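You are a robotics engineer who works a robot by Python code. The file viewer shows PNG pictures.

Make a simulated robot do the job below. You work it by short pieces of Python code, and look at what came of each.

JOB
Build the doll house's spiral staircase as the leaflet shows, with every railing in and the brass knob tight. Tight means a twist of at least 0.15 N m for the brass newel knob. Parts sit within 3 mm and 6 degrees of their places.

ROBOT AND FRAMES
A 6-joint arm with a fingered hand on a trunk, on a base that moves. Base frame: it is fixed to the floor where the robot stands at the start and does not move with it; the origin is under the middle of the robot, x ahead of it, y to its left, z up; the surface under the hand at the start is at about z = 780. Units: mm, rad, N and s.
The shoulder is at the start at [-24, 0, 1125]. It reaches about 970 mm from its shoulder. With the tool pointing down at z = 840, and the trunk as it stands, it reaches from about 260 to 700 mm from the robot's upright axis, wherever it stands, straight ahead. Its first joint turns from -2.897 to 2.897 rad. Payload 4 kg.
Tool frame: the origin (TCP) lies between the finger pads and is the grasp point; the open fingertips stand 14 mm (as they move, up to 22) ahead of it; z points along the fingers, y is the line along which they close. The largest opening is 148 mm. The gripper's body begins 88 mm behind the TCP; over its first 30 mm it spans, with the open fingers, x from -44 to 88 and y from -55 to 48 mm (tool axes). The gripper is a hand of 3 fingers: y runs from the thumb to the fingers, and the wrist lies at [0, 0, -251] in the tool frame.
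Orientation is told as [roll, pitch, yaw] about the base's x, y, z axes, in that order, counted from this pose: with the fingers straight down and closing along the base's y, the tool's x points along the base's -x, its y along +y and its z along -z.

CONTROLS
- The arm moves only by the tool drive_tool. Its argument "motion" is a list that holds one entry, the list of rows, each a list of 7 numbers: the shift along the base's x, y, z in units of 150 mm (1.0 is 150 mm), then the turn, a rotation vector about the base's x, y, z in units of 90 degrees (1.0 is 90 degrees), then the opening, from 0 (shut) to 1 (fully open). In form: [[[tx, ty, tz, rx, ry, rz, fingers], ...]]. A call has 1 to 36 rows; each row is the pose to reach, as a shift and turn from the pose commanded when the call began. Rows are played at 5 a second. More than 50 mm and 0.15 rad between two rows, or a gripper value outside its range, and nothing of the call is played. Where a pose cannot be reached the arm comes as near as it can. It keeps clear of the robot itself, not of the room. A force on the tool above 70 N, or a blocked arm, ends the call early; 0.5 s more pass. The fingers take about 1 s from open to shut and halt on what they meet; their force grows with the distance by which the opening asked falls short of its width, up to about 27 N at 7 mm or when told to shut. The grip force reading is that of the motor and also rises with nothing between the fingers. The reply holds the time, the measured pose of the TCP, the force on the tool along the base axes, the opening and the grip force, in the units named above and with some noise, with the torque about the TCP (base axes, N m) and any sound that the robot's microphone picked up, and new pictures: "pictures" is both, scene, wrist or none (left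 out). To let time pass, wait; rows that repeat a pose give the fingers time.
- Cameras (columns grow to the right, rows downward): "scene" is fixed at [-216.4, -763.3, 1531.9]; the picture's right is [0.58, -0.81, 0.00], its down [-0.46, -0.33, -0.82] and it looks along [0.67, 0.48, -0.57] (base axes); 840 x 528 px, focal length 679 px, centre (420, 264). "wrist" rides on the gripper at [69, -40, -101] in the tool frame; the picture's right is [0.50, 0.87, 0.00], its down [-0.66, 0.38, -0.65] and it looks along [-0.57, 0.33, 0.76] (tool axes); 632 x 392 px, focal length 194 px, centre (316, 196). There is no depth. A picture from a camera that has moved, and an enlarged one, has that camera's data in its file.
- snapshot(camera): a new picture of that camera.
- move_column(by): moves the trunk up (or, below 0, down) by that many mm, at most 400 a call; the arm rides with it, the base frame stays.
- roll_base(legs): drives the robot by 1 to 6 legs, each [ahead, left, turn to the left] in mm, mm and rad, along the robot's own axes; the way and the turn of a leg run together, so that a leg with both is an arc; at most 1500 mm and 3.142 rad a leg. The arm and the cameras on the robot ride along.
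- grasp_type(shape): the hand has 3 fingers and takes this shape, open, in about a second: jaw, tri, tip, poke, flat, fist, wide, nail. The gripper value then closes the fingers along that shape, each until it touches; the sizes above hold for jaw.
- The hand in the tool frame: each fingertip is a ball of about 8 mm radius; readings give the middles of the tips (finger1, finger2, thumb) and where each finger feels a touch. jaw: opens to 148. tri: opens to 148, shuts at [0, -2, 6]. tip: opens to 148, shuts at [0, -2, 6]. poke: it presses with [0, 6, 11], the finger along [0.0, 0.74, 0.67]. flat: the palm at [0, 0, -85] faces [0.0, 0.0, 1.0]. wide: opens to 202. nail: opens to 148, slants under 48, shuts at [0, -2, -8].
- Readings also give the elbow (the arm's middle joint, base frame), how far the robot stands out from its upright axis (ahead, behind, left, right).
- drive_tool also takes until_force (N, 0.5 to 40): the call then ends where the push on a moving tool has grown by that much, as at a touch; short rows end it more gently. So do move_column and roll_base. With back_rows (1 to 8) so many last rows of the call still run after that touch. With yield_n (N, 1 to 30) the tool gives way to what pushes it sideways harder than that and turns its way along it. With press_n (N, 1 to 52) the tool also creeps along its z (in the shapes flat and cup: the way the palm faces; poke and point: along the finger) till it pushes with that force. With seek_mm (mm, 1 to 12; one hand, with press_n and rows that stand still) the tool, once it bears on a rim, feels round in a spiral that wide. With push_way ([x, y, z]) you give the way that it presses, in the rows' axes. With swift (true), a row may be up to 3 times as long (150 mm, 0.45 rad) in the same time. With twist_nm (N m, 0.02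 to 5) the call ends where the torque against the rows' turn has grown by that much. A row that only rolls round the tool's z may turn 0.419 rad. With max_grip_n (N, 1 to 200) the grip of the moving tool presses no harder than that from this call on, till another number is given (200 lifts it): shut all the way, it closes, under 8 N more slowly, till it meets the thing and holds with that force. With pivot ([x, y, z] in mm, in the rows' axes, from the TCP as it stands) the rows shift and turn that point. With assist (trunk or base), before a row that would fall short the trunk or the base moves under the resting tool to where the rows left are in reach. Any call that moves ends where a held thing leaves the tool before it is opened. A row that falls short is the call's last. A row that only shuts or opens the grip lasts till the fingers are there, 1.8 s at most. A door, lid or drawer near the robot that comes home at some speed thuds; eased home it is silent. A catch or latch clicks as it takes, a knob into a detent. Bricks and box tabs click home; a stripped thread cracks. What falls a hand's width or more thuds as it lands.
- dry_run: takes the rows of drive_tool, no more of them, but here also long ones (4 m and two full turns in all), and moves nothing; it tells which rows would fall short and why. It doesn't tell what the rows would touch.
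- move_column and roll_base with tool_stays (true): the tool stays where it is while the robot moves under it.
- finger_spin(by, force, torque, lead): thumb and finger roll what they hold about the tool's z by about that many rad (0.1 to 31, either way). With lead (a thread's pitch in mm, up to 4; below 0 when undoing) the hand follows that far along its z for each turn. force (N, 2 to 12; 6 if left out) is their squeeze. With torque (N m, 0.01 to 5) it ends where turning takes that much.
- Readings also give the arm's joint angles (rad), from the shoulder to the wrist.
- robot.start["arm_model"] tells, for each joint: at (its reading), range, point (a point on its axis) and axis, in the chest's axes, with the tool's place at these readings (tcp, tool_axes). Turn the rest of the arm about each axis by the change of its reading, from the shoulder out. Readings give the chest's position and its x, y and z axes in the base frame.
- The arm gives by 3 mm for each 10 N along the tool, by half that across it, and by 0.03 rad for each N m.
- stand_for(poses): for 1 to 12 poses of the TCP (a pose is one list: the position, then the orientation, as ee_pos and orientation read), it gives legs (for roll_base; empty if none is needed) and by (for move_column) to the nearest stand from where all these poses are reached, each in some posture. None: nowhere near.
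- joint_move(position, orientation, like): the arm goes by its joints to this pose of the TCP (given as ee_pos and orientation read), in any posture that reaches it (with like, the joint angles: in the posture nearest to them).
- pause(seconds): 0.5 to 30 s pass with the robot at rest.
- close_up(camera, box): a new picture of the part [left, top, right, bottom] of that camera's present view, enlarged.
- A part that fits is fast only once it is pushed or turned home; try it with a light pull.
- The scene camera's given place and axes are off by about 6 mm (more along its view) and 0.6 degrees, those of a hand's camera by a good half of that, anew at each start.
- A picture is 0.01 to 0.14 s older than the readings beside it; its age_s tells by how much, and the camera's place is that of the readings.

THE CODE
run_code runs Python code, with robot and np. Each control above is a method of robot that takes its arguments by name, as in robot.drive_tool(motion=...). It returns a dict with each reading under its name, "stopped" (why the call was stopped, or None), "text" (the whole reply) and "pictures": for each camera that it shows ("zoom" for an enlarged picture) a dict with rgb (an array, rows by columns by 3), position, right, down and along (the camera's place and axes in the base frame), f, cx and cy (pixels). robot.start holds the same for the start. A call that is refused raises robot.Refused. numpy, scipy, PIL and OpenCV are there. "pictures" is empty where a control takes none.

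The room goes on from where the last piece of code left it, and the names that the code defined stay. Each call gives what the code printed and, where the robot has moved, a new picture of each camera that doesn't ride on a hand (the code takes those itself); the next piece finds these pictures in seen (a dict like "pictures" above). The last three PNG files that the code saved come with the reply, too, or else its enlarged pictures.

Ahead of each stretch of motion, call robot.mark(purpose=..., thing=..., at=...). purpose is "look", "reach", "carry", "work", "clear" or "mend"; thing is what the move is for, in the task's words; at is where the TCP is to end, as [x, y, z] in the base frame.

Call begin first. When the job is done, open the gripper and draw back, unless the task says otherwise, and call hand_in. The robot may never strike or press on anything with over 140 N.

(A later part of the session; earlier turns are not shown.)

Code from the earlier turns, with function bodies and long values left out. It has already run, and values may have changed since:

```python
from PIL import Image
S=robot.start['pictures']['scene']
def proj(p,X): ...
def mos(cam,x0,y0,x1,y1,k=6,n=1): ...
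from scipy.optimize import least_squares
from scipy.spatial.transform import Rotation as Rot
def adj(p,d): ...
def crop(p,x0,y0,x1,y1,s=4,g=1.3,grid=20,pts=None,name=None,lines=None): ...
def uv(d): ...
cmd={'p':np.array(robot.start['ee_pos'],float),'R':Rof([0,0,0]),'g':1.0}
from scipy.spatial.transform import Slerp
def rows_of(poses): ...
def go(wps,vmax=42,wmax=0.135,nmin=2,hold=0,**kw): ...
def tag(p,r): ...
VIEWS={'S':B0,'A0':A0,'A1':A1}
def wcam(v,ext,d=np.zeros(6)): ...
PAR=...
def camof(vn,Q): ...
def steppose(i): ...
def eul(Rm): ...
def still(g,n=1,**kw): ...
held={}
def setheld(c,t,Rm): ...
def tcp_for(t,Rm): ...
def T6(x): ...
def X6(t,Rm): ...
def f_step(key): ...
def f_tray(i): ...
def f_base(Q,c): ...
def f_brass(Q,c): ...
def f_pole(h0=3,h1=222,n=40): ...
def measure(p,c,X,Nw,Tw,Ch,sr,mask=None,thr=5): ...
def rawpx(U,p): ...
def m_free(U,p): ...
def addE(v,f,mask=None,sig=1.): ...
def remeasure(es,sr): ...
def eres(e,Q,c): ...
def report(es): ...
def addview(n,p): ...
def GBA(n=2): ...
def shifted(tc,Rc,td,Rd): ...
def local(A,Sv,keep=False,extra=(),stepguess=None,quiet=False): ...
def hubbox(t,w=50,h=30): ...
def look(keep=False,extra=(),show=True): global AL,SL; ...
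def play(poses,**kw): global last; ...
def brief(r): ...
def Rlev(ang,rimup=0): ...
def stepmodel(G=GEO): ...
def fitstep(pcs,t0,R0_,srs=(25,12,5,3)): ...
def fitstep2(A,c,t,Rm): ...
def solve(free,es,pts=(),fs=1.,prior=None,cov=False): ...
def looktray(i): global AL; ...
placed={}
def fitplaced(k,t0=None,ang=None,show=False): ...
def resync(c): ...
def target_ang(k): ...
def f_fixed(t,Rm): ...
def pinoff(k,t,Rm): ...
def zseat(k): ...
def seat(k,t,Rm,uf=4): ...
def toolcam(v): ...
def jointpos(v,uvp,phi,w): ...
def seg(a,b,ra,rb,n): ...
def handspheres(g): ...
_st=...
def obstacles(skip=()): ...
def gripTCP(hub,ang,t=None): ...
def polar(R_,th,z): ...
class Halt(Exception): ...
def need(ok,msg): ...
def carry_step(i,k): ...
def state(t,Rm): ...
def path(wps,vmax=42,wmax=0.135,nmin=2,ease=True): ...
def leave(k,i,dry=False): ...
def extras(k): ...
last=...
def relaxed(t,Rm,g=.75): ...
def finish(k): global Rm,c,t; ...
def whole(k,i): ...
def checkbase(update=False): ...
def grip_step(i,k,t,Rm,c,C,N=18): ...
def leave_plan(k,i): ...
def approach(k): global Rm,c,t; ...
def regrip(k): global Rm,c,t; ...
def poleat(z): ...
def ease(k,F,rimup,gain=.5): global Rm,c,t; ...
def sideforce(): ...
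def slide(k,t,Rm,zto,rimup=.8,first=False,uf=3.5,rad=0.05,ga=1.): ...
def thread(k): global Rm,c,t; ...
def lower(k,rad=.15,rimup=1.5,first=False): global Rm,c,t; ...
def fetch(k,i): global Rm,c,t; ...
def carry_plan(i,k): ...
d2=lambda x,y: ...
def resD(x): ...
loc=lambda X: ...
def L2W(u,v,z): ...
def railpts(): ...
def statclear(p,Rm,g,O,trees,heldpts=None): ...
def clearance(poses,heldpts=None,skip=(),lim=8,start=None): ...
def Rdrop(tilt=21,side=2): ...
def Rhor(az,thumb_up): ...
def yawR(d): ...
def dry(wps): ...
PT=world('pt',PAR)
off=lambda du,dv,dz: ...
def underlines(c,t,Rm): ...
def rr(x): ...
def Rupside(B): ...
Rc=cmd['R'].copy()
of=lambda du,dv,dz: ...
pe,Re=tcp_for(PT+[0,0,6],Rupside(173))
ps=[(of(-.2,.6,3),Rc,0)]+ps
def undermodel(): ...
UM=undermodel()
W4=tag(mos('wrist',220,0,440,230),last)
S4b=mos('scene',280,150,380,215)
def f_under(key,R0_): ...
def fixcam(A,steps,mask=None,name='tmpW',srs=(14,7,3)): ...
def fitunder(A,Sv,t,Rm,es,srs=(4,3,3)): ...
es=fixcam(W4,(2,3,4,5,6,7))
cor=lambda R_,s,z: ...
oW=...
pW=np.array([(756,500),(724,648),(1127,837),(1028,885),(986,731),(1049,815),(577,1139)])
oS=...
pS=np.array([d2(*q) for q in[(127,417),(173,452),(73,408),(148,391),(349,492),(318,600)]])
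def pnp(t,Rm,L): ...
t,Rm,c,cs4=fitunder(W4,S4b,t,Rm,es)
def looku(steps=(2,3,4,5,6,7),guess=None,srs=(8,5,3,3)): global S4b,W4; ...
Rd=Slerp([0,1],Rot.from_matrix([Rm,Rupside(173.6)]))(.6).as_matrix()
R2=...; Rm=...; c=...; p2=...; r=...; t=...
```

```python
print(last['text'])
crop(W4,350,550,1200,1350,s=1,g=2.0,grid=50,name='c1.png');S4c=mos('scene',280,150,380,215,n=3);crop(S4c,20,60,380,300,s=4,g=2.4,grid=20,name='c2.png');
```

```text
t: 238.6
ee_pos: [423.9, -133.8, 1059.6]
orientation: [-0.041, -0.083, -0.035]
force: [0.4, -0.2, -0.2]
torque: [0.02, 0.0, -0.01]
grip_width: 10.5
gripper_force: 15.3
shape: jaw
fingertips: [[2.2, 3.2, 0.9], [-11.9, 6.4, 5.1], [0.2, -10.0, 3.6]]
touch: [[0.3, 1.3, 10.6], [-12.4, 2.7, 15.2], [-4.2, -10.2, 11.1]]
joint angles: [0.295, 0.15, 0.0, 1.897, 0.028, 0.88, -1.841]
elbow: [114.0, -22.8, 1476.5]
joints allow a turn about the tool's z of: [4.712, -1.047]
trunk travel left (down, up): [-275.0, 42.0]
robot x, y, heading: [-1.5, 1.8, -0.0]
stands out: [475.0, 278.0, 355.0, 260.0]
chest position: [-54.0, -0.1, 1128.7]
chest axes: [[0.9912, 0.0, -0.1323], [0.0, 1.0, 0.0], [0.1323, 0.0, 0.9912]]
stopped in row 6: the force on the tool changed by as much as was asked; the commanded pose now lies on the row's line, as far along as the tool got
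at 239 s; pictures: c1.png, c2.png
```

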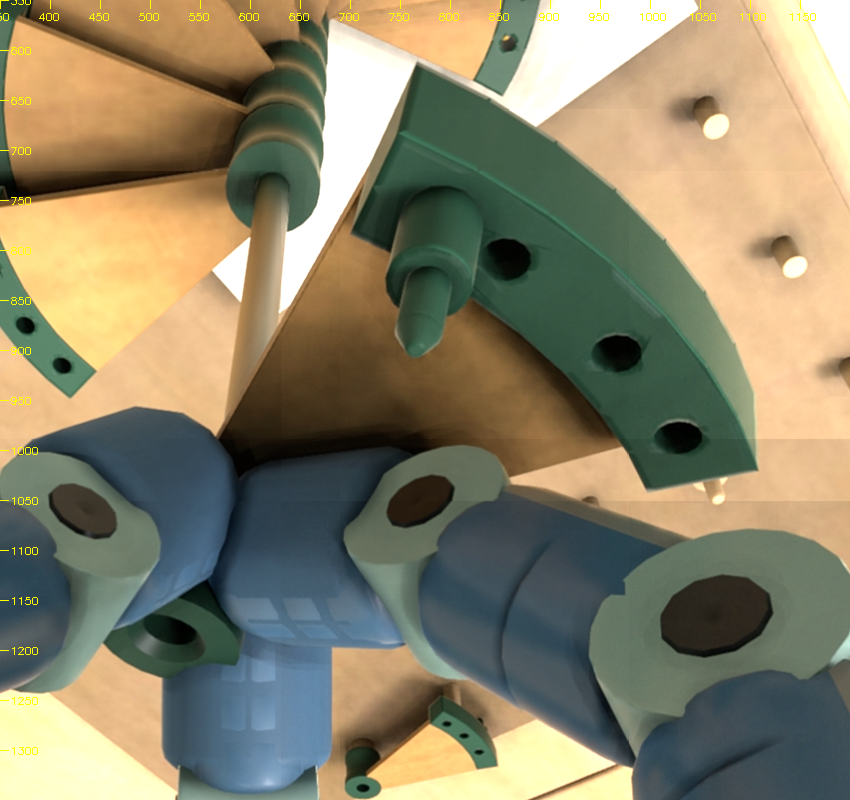

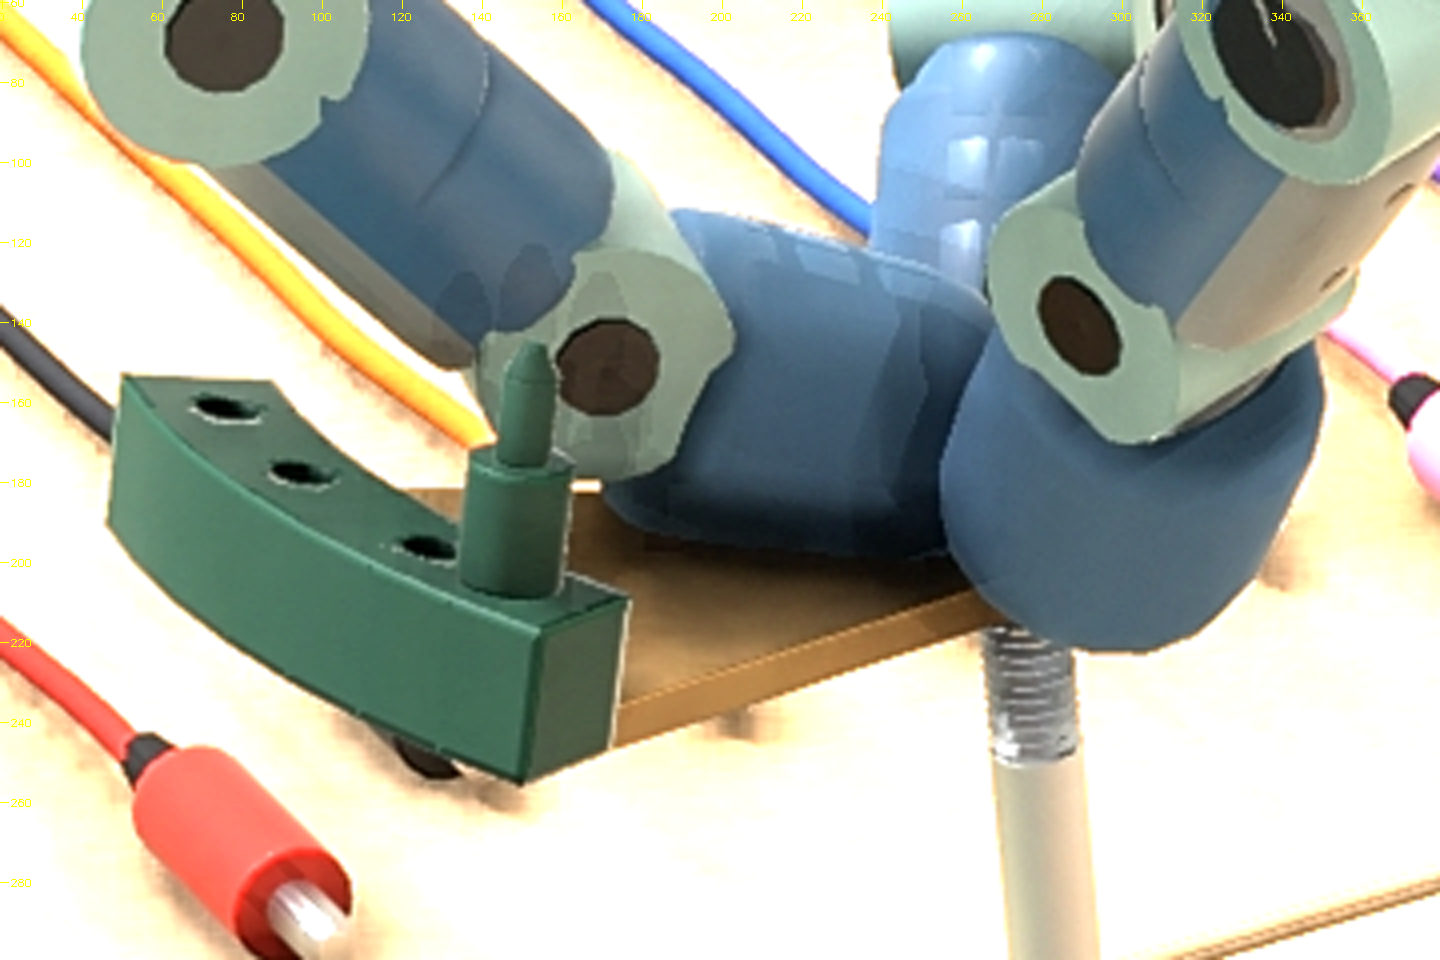

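```python
es=fixcam(W4,(2,3,4,5,6,7));c=camof('tmpW',PAR);print(PAR['dtmpW']);cs4=adj(S4c,PAR['dS'])
oW=np.array([cor(61.4,-1,0),cor(52.3,-1,-9.7),cor(61.4,1,-9.7),cor(52.3,1,-9.7),56.8*uv(-9)+[0,0,-9.7],56.8*uv(4)+[0,0,-9.7],56.8*uv(15)+[0,0,-9.7],[0,0,-16.6]]);pW=np.array([(417,61),(352,232),(758,469),(647,489),(507,259),(617,352),(678,437),(169,630)])+[350,550]
oS=np.array([56.8*uv(15)+[0,0,-9.7],56.8*uv(4)+[0,0,-9.7],cor(61.4,1,-9.7),cor(52.3,1,-9.7),cor(52.3,-1,-9.7),cor(61.4,-1,0),cor(61.4,1,0),cor(52.3,-1,0)]);pS=(np.array([(226,408),(299,473),(122,374),(271,381),(630,598),(523,786),(107,522),(612,748)])+.5)/4-.5+[20,60]
t,Rm=pnp(t,Rm@Rot.from_euler('y',15,degrees=True).as_matrix(),[(c,oW,pW),(cs4,oS,pS)]);print('topface-poletip',t-poleat(PT[2]),'axis',np.degrees(np.arcsin(-Rm[:2,2])))
tips=np.array(last['fingertips'])@c['tR'].T+c['tp'];l=(tips-t)@Rm;print('tips in step frame',l.round(1),np.hypot(l[:,0],l[:,1]).round(1))
l=(np.array(last['touch'])@c['tR'].T+c['tp']-t)@Rm;print('touch',l.round(1),np.hypot(l[:,0],l[:,1]).round(1));print('pole tip',((poleat(PT[2])-t)@Rm).round(1))
del VIEWS['tmpW'],PAR['dtmpW'];setheld(c,t,Rm);resync(c)
crop(W4,350,550,1200,1350,s=1,g=2.0,grid=50,lines=underlines(c,t,Rm),name='c1.png');checkbase()
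```

```text
tmpW f_base 32/46 rms 0.91;  tmpW f_fixed 36/42 rms 0.67;  tmpW f_fixed 44/54 rms 0.64;  tmpW f_fixed 35/57 rms 0.60;  tmpW f_fixed 45/64 rms 0.62;  tmpW f_fixed 38/53 rms 0.67;  tmpW f_fixed 88/135 rms 0.76;
[ 0.13696176  0.55688638  0.20358007  0.00294049  0.00256568 -0.00797312]
[-1.3  1.2 -1.3  0.  -0.3  1.3  3.1  2.1  0.5 -1.4  2.5  0.   3.3 -0.8 -0.6 -0.7  0.5  1.1  1.   0.8  1.1  0.   1.   0.1 -0.2 -0.1  0.  -0.5  0.7  0.8 -0.4
  0.7]
topface-poletip [ 2.3219519  -3.53425784  0.33224866] axis [14.40874613 -2.4448053 ]
tips in step frame [[ 12.5   4.9 -10.1]
 [ -1.6  10.4 -10.6]
 [  7.7  -7.8  -9.1]] [13.4 10.5 11. ]
touch [[ 7.2  3.2 -1.7]
 [-6.   6.7 -1.5]
 [ 1.  -7.4 -3.5]] [7.9 8.9 7.4]
pole tip [2.8 3.  1.1]
  tmpS f_base 78/80 rms 0.30;  tmpS f_pole 29/32 rms 0.69;
 base shift [-0.02 -0.12  0.   -0.    0.  ]
at 239 s; pictures: c1.png
```

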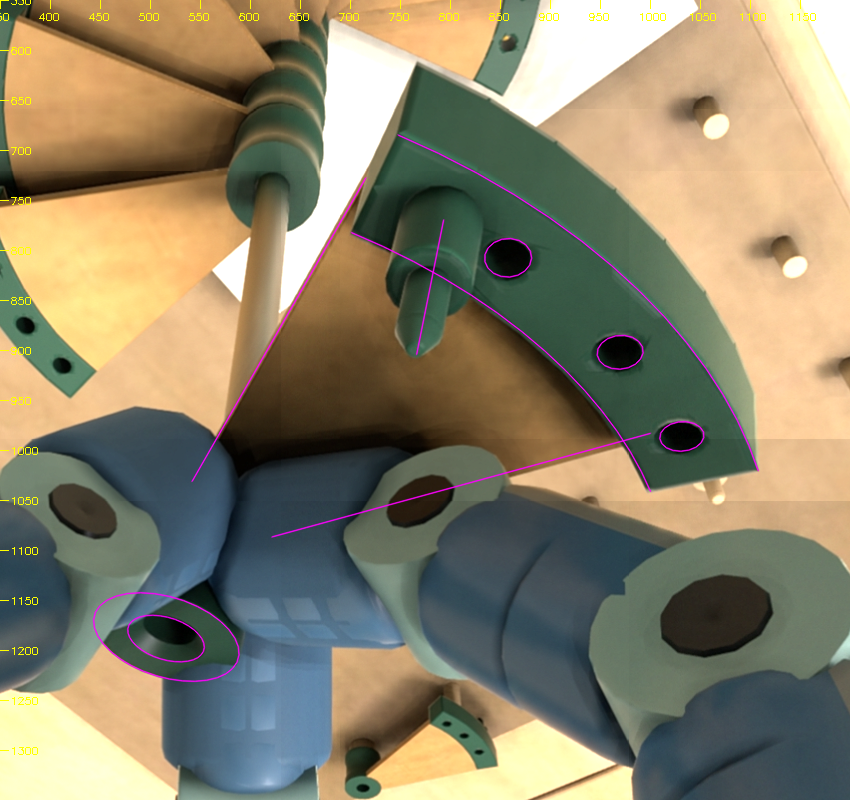

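```python
tS=L2W(168,10,789.2)
pe,Re=tcp_for(tS+[0,0,7],Rupside(173))
p0=cmd['p'].copy();Rc=cmd['R'].copy();Sl=Slerp([0,1],Rot.from_matrix([Rc,Re]))
wps=[(p0+[1,0,10],Rc,0),(p0+[45,0,16],Sl(.1).as_matrix(),0),(p0+[140,-20,0],Sl(.4).as_matrix(),0),(pe+[0,0,110],Sl(.9).as_matrix(),0),(pe,Re,0)]
ps=path(wps,vmax=30);print(len(ps),clearance(ps,_st,lim=10))
robot.mark(purpose='mend',thing='fallen step',at=list(map(float,pe-[0,0,7])))
r=play(ps);print(brief(r))
if not r['stopped']:
    r=play([(pe+[0,0,-z],Re,0) for z in(1.5,3,4.5,5.5,6.5,7.5,8.5,9.5,10.5)],until_force=2);print(brief(r),r['fingertips'],r.get('touch'))
D4=mos('scene',385,250,485,315);crop(D4,0,0,600,390,s=2,g=1.7,grid=50,name='c2.png');
```

```text
17 {('step8', 'wrist'): (7.3, 16), ('mat', 'tip'): (-0.6, 16), ('table', 'tip'): (6.2, 16), ('mat', 'held'): (7.4, 16)}
t=242.4 ee_pos=[577.9, -182.9, 809.7] force=[0.1, 0.9, 1.2] torque=[-0.01, -0.02, 0.0] grip_width=10.5 gripper_force=17.9
STOP stopped in row 8: the force on the tool changed by as much as was aske t=244.4 ee_pos=[577.2, -181.0, 803.9] force=[0.2, 1.1, -0.8] torque=[-0.02, 0.04, 0.01] grip_width=10.6 gripper_force=17.9 [[2.1, 0.8, 0.6], [-11.0, 8.1, 6.4], [0.2, -10.0, 3.6]] [[-1.4, 0.0, 9.5], [-11.3, 3.6, 13.8], [-2.8, -9.3, 12.7]]
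at 244 s; pictures: scene, c2.png
```

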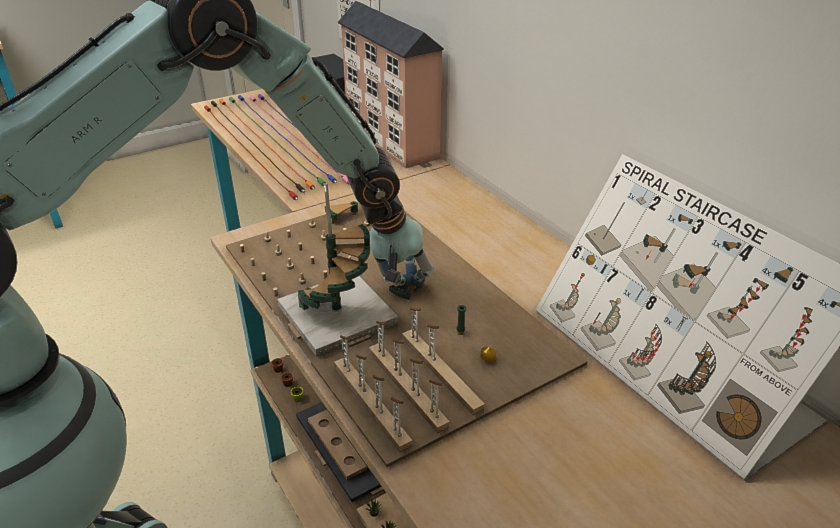

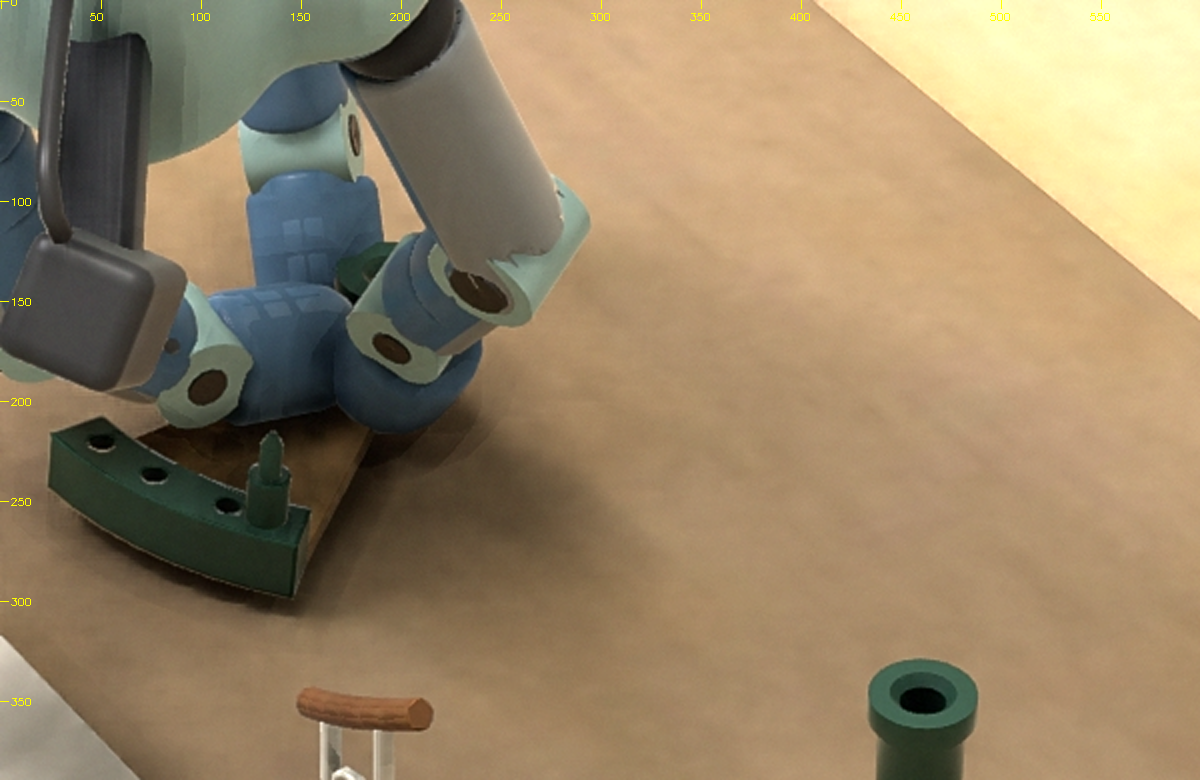

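```python
import inspect
print(cmd);print(last['text'])
sp=robot.snapshot(camera='scene')['pictures']['scene'];wp=robot.snapshot(camera='wrist')['pictures']['wrist']
Image.fromarray(sp['rgb']).resize((1260,792),Image.LANCZOS).save('a.png')
Image.fromarray(wp['rgb']).resize((1264,784),Image.LANCZOS).save('b.png')
u=proj(S,[587,-186,800]);print(u)
Sm=mos('scene',int(u[0]-70),int(u[1]-50),int(u[0]+70),int(u[1]+40))
crop(Sm,0,0,840,540,s=1,g=1.6,grid=50,name='c.png')
```

```text
{'p': array([ 577.68924181, -183.11209341,  802.31871724]), 'R': array([[-0.94345439, -0.03222516,  0.32993234],
       [-0.05276381,  0.99717372, -0.05348418],
       [-0.32727633, -0.06786838, -0.94248824]]), 'g': 0}
t: 244.4
ee_pos: [577.2, -181.0, 803.9]
orientation: [-0.075, -0.334, 0.065]
force: [0.2, 1.1, -0.8]
torque: [-0.02, 0.04, 0.01]
grip_width: 10.6
gripper_force: 17.9
shape: jaw
fingertips: [[2.1, 0.8, 0.6], [-11.0, 8.1, 6.4], [0.2, -10.0, 3.6]]
touch: [[-1.4, 0.0, 9.5], [-11.3, 3.6, 13.8], [-2.8, -9.3, 12.7]]
joint angles: [0.311, 0.829, 0.0, 1.62, 0.368, 0.241, -2.265]
elbow: [289.5, -91.6, 1309.9]
joints allow a turn about the tool's z of: [5.236, -0.698]
trunk travel left (down, up): [-275.0, 42.0]
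robot x, y, heading: [-1.5, 1.8, -0.0]
stands out: [616.0, 278.0, 355.0, 260.0]
chest position: [-54.0, -0.1, 1128.8]
chest axes: [[0.9912, 0.0, -0.1322], [0.0, 1.0, 0.0], [0.1322, 0.0, 0.9912]]
stopped in row 8: the force on the tool changed by as much as was asked; the commanded pose now lies on the row's line, as far along as the tool got
[418.56863272 284.23637063]
at 244 s; pictures: a.png, b.png, c.png
```

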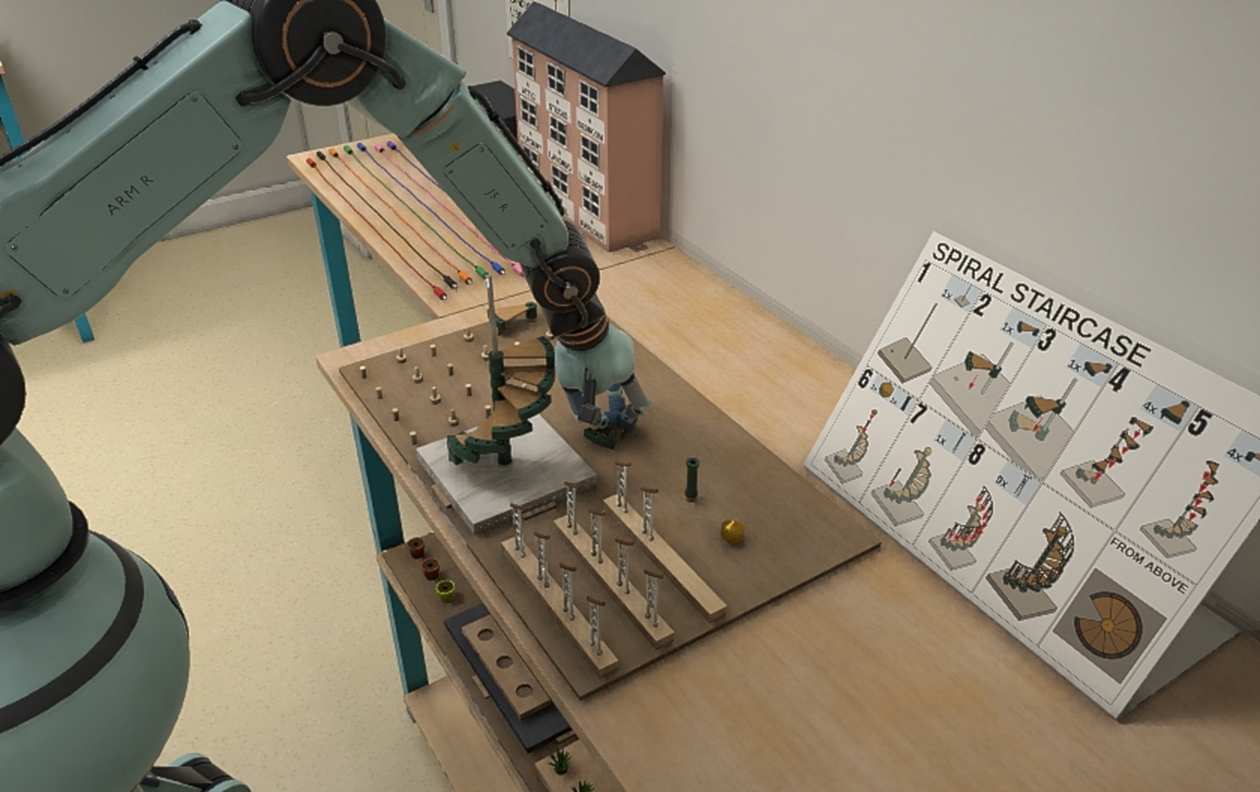

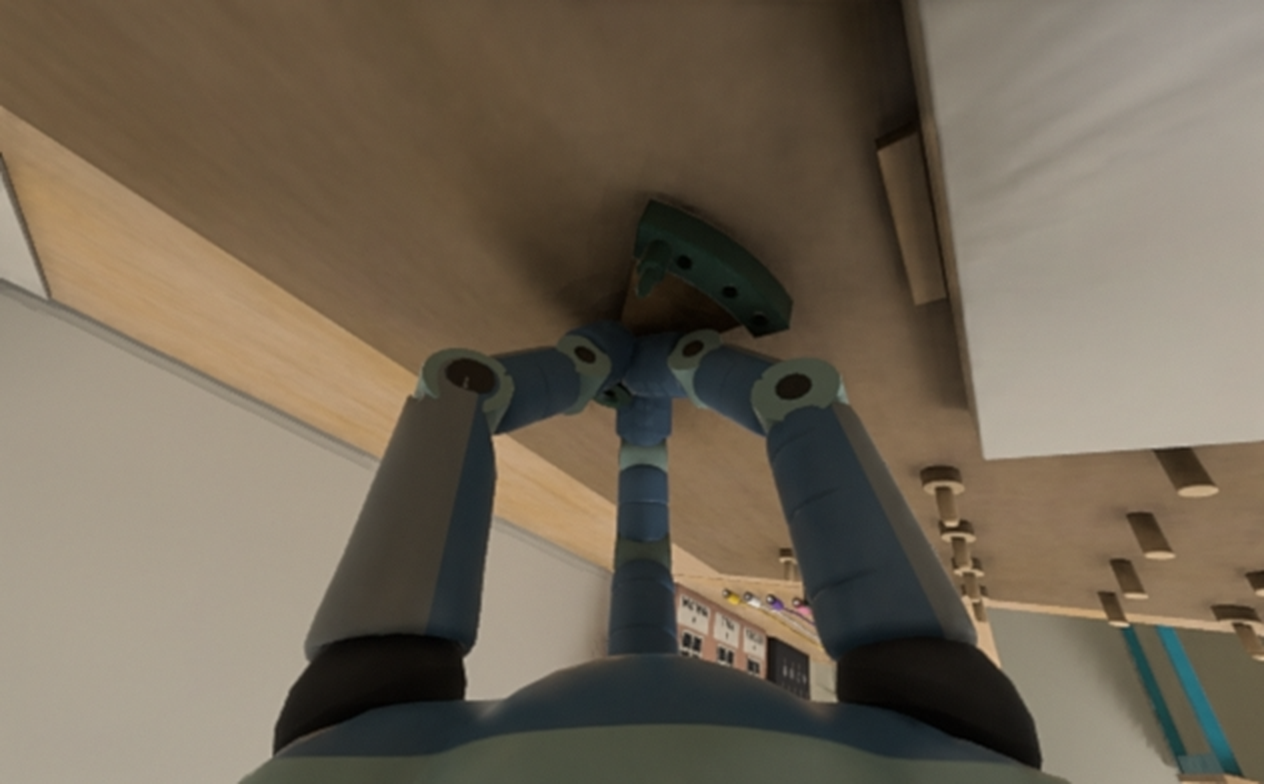

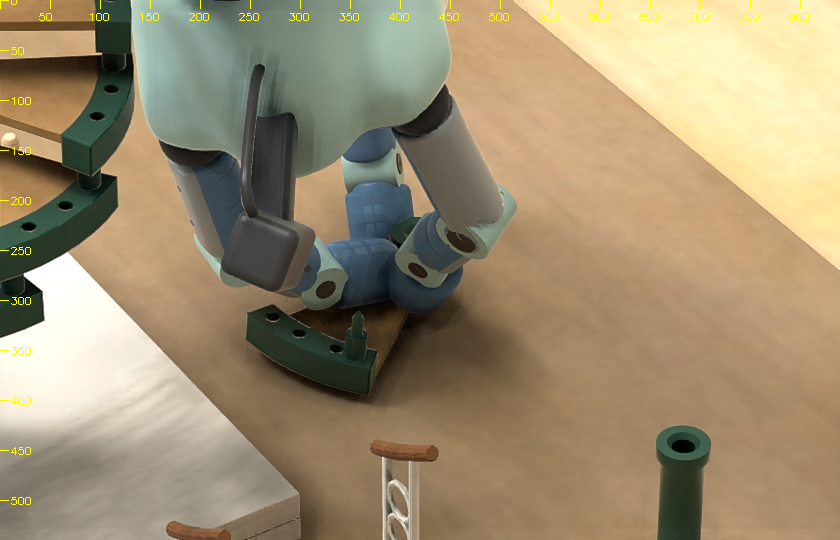

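```python
hubxy=np.array([587.6,-186.5])
Rt=yawR(-37.);p0=cmd['p'].copy();Rc0=cmd['R'].copy();Sl=Slerp([0,1],Rot.from_matrix([Rc0,Rt]))
pt=np.r_[hubxy+[.4,-1.0],811.]
ps=[]
for f,fp,dz,g in((.08,.05,2.5,15),(.24,.25,6.5,26),(.42,.5,9.5,36),(.6,.75,10,42),(.78,.92,9.5,42),(.93,1,9,42),(1,1,8.7,42),(1,1,8.7,42)):
    p=p0+(pt-p0)*fp;p[2]=p0[2]+dz;ps.append((p,Sl(f).as_matrix(),g/148))
for p,Rm_,g in ps:
    r_=(g*148+16)/2;print([ (p+Rm_@(uv(a)*r_+[0,0,6])).round(1) for a in(30,150,-90)])
print(robot.dry_run(motion=[rows_of(ps)])['text'][:200])
robot.mark(purpose='mend',thing='dropped step',at=list(map(float,pt)))
r=play(ps);print(brief(r),r['fingertips'],r.get('touch'))
W5=tag(mos('wrist',220,0,440,230),last);u=proj(S,[575,-186,800]);S5=mos('scene',int(u[0]-70),int(u[1]-50),int(u[0]+70),int(u[1]+38))
crop(W5,200,400,1100,1380,s=1,g=1.8,grid=100,name='c1.png');crop(S5,0,0,840,528,s=1,g=1.6,grid=50,name='c2.png')
```

```text
[array([ 567.4, -175.9,  794.6]), array([ 593. , -176. ,  802.8]), array([ 579.7, -199.2,  800. ])]
[array([ 565.7, -172.1,  798. ]), array([ 600.6, -176.3,  807.4]), array([ 579.1, -205.4,  803.7])]
[array([ 565.8, -167.7,  801.3]), array([ 608.6, -178.5,  810.3]), array([ 577.6, -210.9,  806.2])]
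[array([ 568.3, -164.1,  802.9]), array([ 614.6, -182.2,  809.9]), array([ 575.6, -213.7,  806.4])]
[array([ 572.5, -162.7,  804. ]), array([ 616.5, -186.5,  807.8]), array([ 573.8, -212.9,  805.7])]
[array([ 575.5, -161.4,  804.8]), array([ 617. , -189.7,  806. ]), array([ 571.8, -211.5,  805.2])]
[array([ 576.7, -160.8,  805. ]), array([ 616.8, -191. ,  805. ]), array([ 570.5, -210.7,  805. ])]
[array([ 576.7, -160.8,  805. ]), array([ 616.8, -191. ,  805. ]), array([ 570.5, -210.7,  805. ])]
every row is in reach
fingertips at the last pose, as now bent (base frame): [[587.0, -185.0, 810.0], [601.0, -186.0, 805.0], [582.0, -195.0, 807.0]]
t=246.3 ee_pos=[587.4, -186.6, 810.2] force=[-0.6, 0.1, -0.3] torque=[-0.01, -0.03, 0.03] grip_width=43.3 gripper_force=0.0 [[24.7, 15.3, 5.9], [-25.2, 14.1, 6.1], [0.5, -28.7, 5.8]] None
at 246 s; pictures: scene, c1.png, c2.png
```

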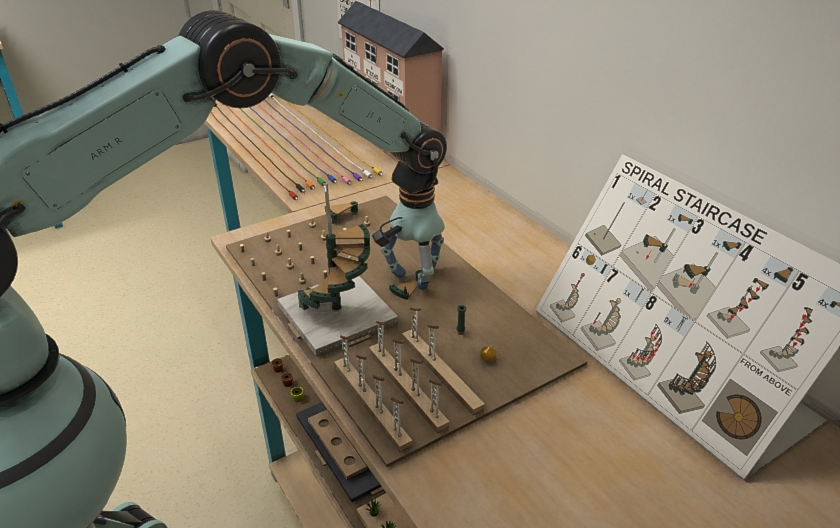

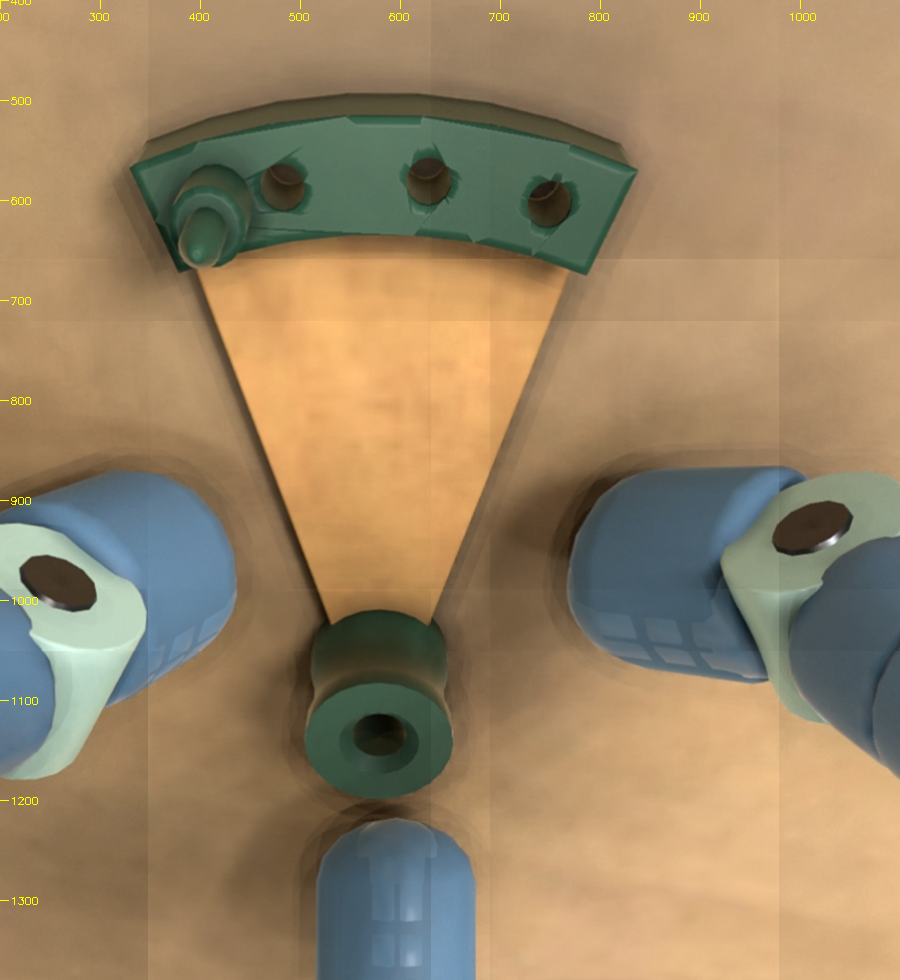

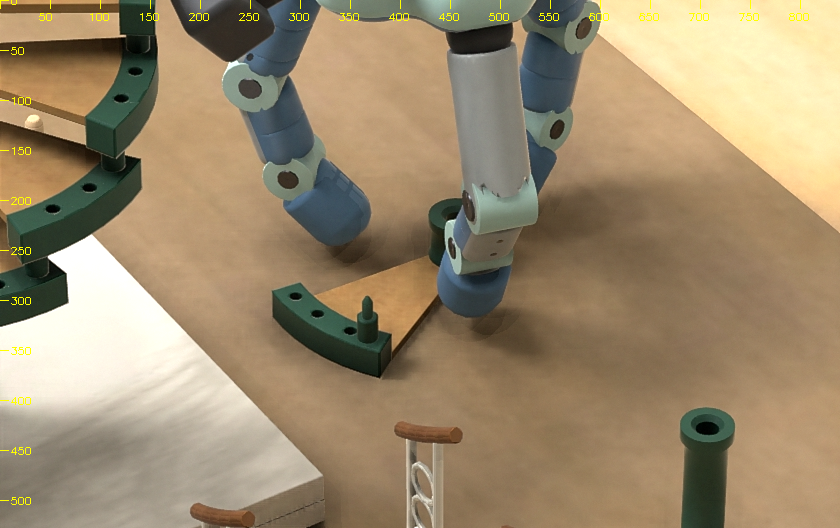

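```python
c=wcam(W5,PAR['ext']);cs=adj(S5,PAR['dS'])
obj=np.array([[0,0,-17.9]]+[56.8*uv(h)+[0,0,-9.7] for h in(-9,4,15)]+[56.8*uv(-15)+[0,0,-24.9]])
pw=np.array([[579.5,1140],[484,586],[628.5,581],[749,603],[398,655]])
psn=np.array([[350,330],[317,313],[295,296],[367,297]])
t,Rm=pnp(np.array([590,-187,789.]),Rupside(173),[(c,obj,pw),(cs,obj[1:],psn)])
print(t,Rm.round(3))
addview('tmpW',W5);t,Rm,c,cs=fitunder(W5,S5,t,Rm,[],srs=(6,4,3,3))
print(t,held['t'],c['tp'])
crop(W5,200,400,1100,1380,s=1,g=1.8,grid=100,lines=underlines(c,t,Rm),name='c1.png');crop(S5,200,150,600,420,s=2,g=1.6,grid=50,lines=underlines(cs,t,Rm),name='c2.png')
```

```text
[-0.4  0.6 -1.5  0.3  0.8 -0.7  0.9  0.2 -0.4  1.6 -1.3  2.6 -1.   2.8 -0.8  2.5 -1.4  0.2]
[ 592.45885172 -189.32792815  788.48873329] [[-0.993  0.118 -0.013]
 [ 0.118  0.993 -0.006]
 [ 0.012 -0.008 -1.   ]]
  tmpW f_under 87/126 rms 0.73;  tmpS f_under 111/129 rms 0.61;
 top-face centre-pole [165.08 -55.19] z 789.48 axis tilt [ 0.03 -1.05] ang 173.5 sd [0.39 0.3  0.36]
[ 593.08651861 -188.74319905  789.48214385] [-5.67164345  1.26706417 21.33627181] [ 587.79108124 -186.32097642  810.81523238]
at 246 s; pictures: c1.png, c2.png
```

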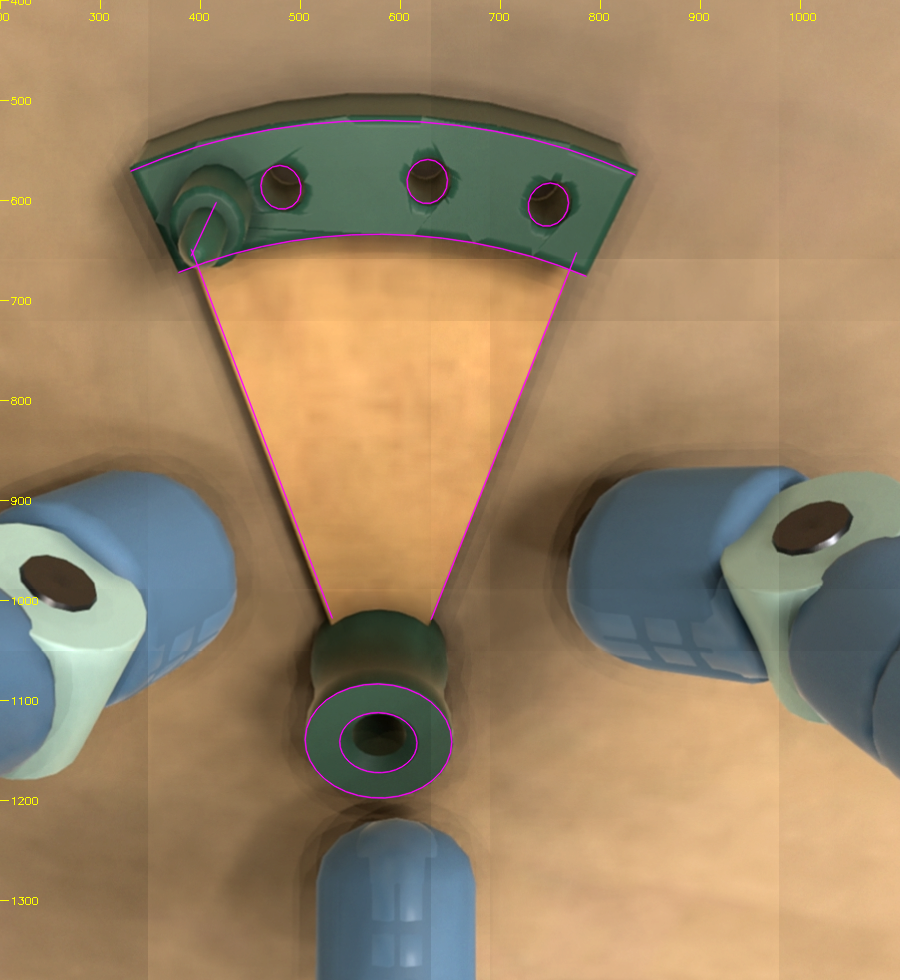

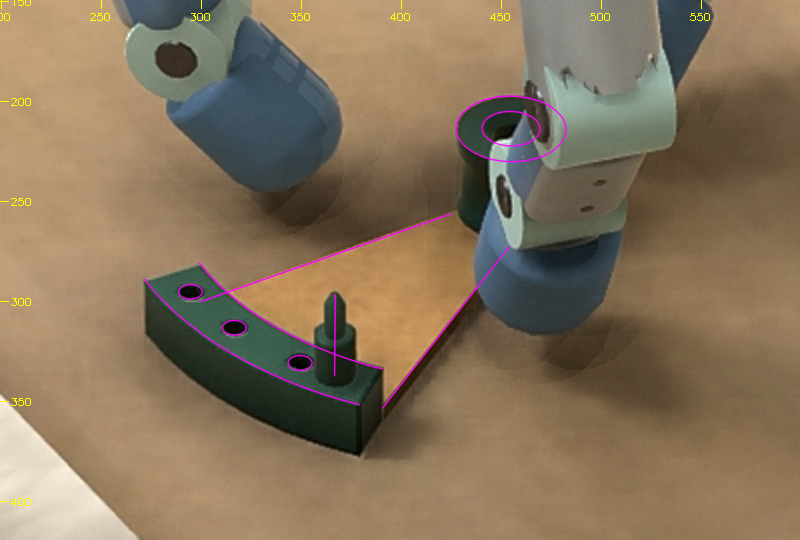

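```python
resync(c)
pg=np.array([t[0],t[1],806.6]);Rg=yawR(-36.5)
robot.mark(purpose='mend',thing='dropped step',at=list(map(float,pg)))
p0=cmd['p'].copy()
r=play([(p0+(pg-p0)*.65,Rg,36/148),(pg,Rg,28/148),(pg,Rg,25/148)]);print(brief(r))
r=still(0,1,max_grip_n=7);print(brief(r),r['fingertips'],r.get('touch'))
W5=tag(mos('wrist',220,0,440,230),last);u=proj(S,[575,-186,800]);S5=mos('scene',int(u[0]-70),int(u[1]-50),int(u[0]+70),int(u[1]+38))
addview('tmpW',W5);t,Rm,c,cs=fitunder(W5,S5,t,Rm,[],srs=(12,6,4,3,3))
print(t,held['t'],c['tp'])
crop(W5,200,400,1100,1380,s=1,g=1.8,grid=100,lines=underlines(c,t,Rm),name='c1.png');crop(S5,200,150,600,420,s=2,g=1.6,grid=50,lines=underlines(cs,t,Rm),name='c2.png')
```

```text
t=247.9 ee_pos=[591.9, -189.1, 806.2] force=[0.7, 0.1, 0.3] torque=[-0.03, 0.03, 0.01] grip_width=25.7 gripper_force=5.9
t=248.6 ee_pos=[591.9, -189.1, 806.7] force=[0.1, 0.3, 1.1] mean force=[0.27, 0.07, 0.49] torque=[0.01, 0.02, 0.02] grip_width=22.0 gripper_force=7.2 [[10.2, 5.8, 2.9], [-12.5, 6.4, 4.2], [-0.2, -15.2, 3.7]] [[5.0, 2.8, 3.4], [-8.1, 4.3, 3.4], [-0.9, -9.7, 4.1]]
  tmpW f_under 34/56 rms 0.81;  tmpS f_under 110/123 rms 0.54;
 top-face centre-pole [165.49 -57.16] z 789.14 axis tilt [ 0.19 -1.29] ang 173.8 sd [0.39 0.3  0.36]
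[ 593.49805653 -190.71217012  789.14148211] [-0.66525423 -0.08225668 17.87607315] [ 593.01706599 -190.17285956  807.01551671]
at 249 s; pictures: scene, c1.png, c2.png
```

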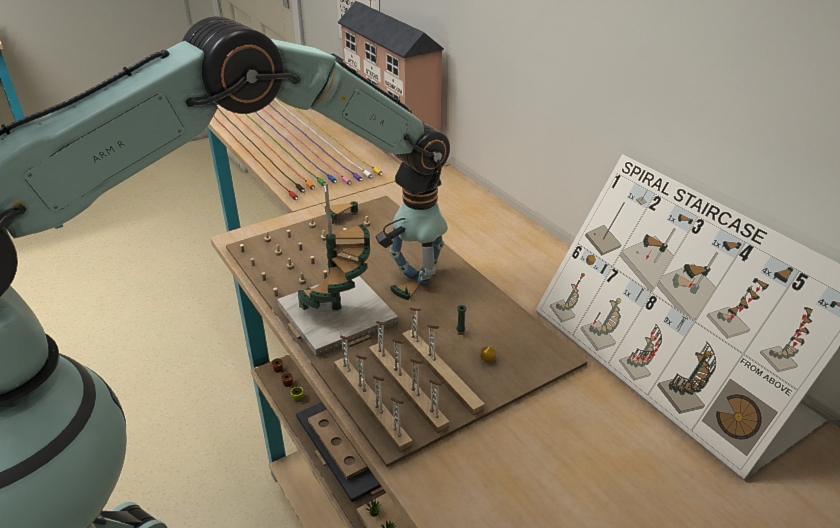

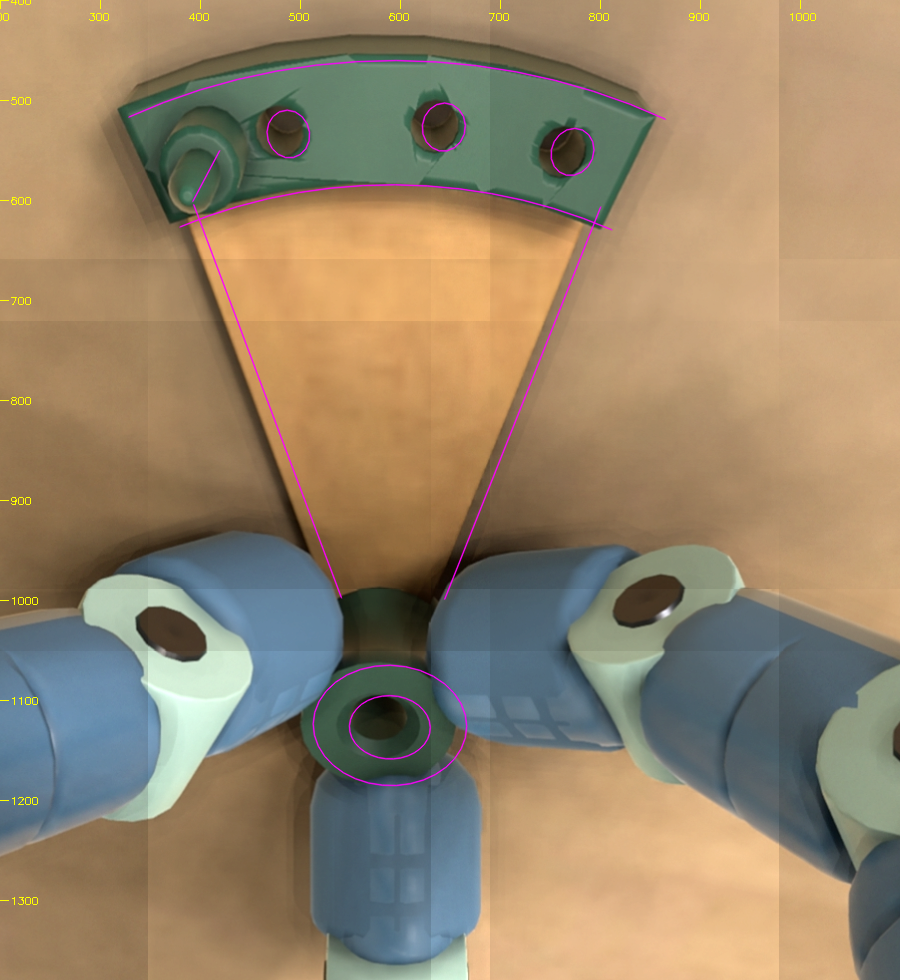

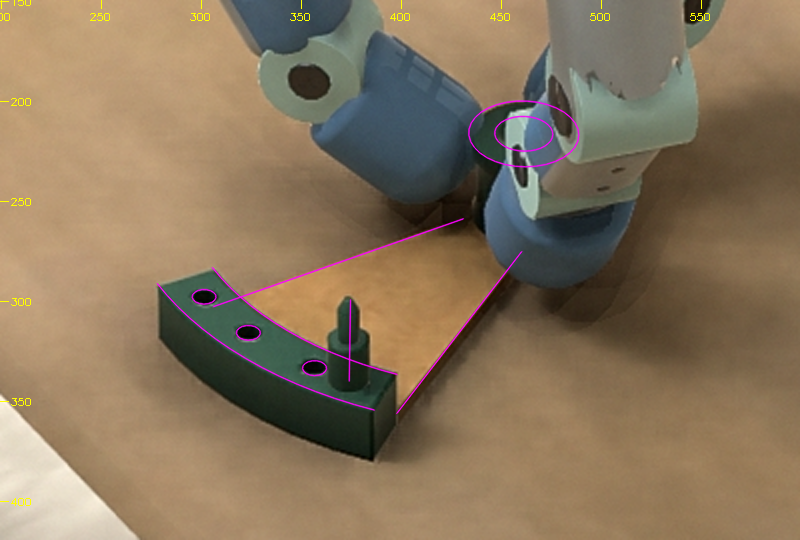

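```python
c=wcam(W5,PAR['ext']);cs=adj(S5,PAR['dS'])
pw=np.array([[577,1123],[483,530],[638.5,525],[766,549],[387,595]])
psn=np.array([[357,333.5],[323.5,316],[301.5,298],[374,299]])
t,Rm=pnp(t,Rm,[(c,obj,pw),(cs,obj[1:],psn)])
addview('tmpW',W5);t,Rm,c,cs=fitunder(W5,S5,t,Rm,[],srs=(4,3,3))
print(t,held['t'],c['tp'],Rot.from_matrix(held['R']).as_euler('xyz',degrees=True))
crop(W5,200,400,1100,1380,s=1,g=1.8,grid=100,lines=underlines(c,t,Rm),name='c1.png')
u=proj(S,poleat(1040));Sp=mos('scene',int(u[0]-15),int(u[1]-12),int(u[0]+15),int(u[1]+18),n=3)
crop(Sp,0,0,180,180,s=5,g=1.3,grid=20,name='c2.png')
```

```text
[ 0.1  0.7 -1.3 -1.1 -0.2 -0.4  0.8  2.6 -0.1  3.2 -5.4  1.3 -4.5  1.2 -4.1  1.4 -4.6  0.9]
  tmpW f_under 74/101 rms 0.67;  tmpS f_under 108/123 rms 0.52;
 top-face centre-pole [165.22 -57.62] z 789.39 axis tilt [ 0.15 -1.14] ang 173.4 sd [0.39 0.29 0.36]
[ 593.2317142  -191.17165747  789.39117252] [-1.24026477 -1.28423718 18.13867358] [ 592.99389366 -189.32408709  807.52205573] [ -1.36876012   0.29264849 -29.59869632]
at 249 s; pictures: c1.png, c2.png
```

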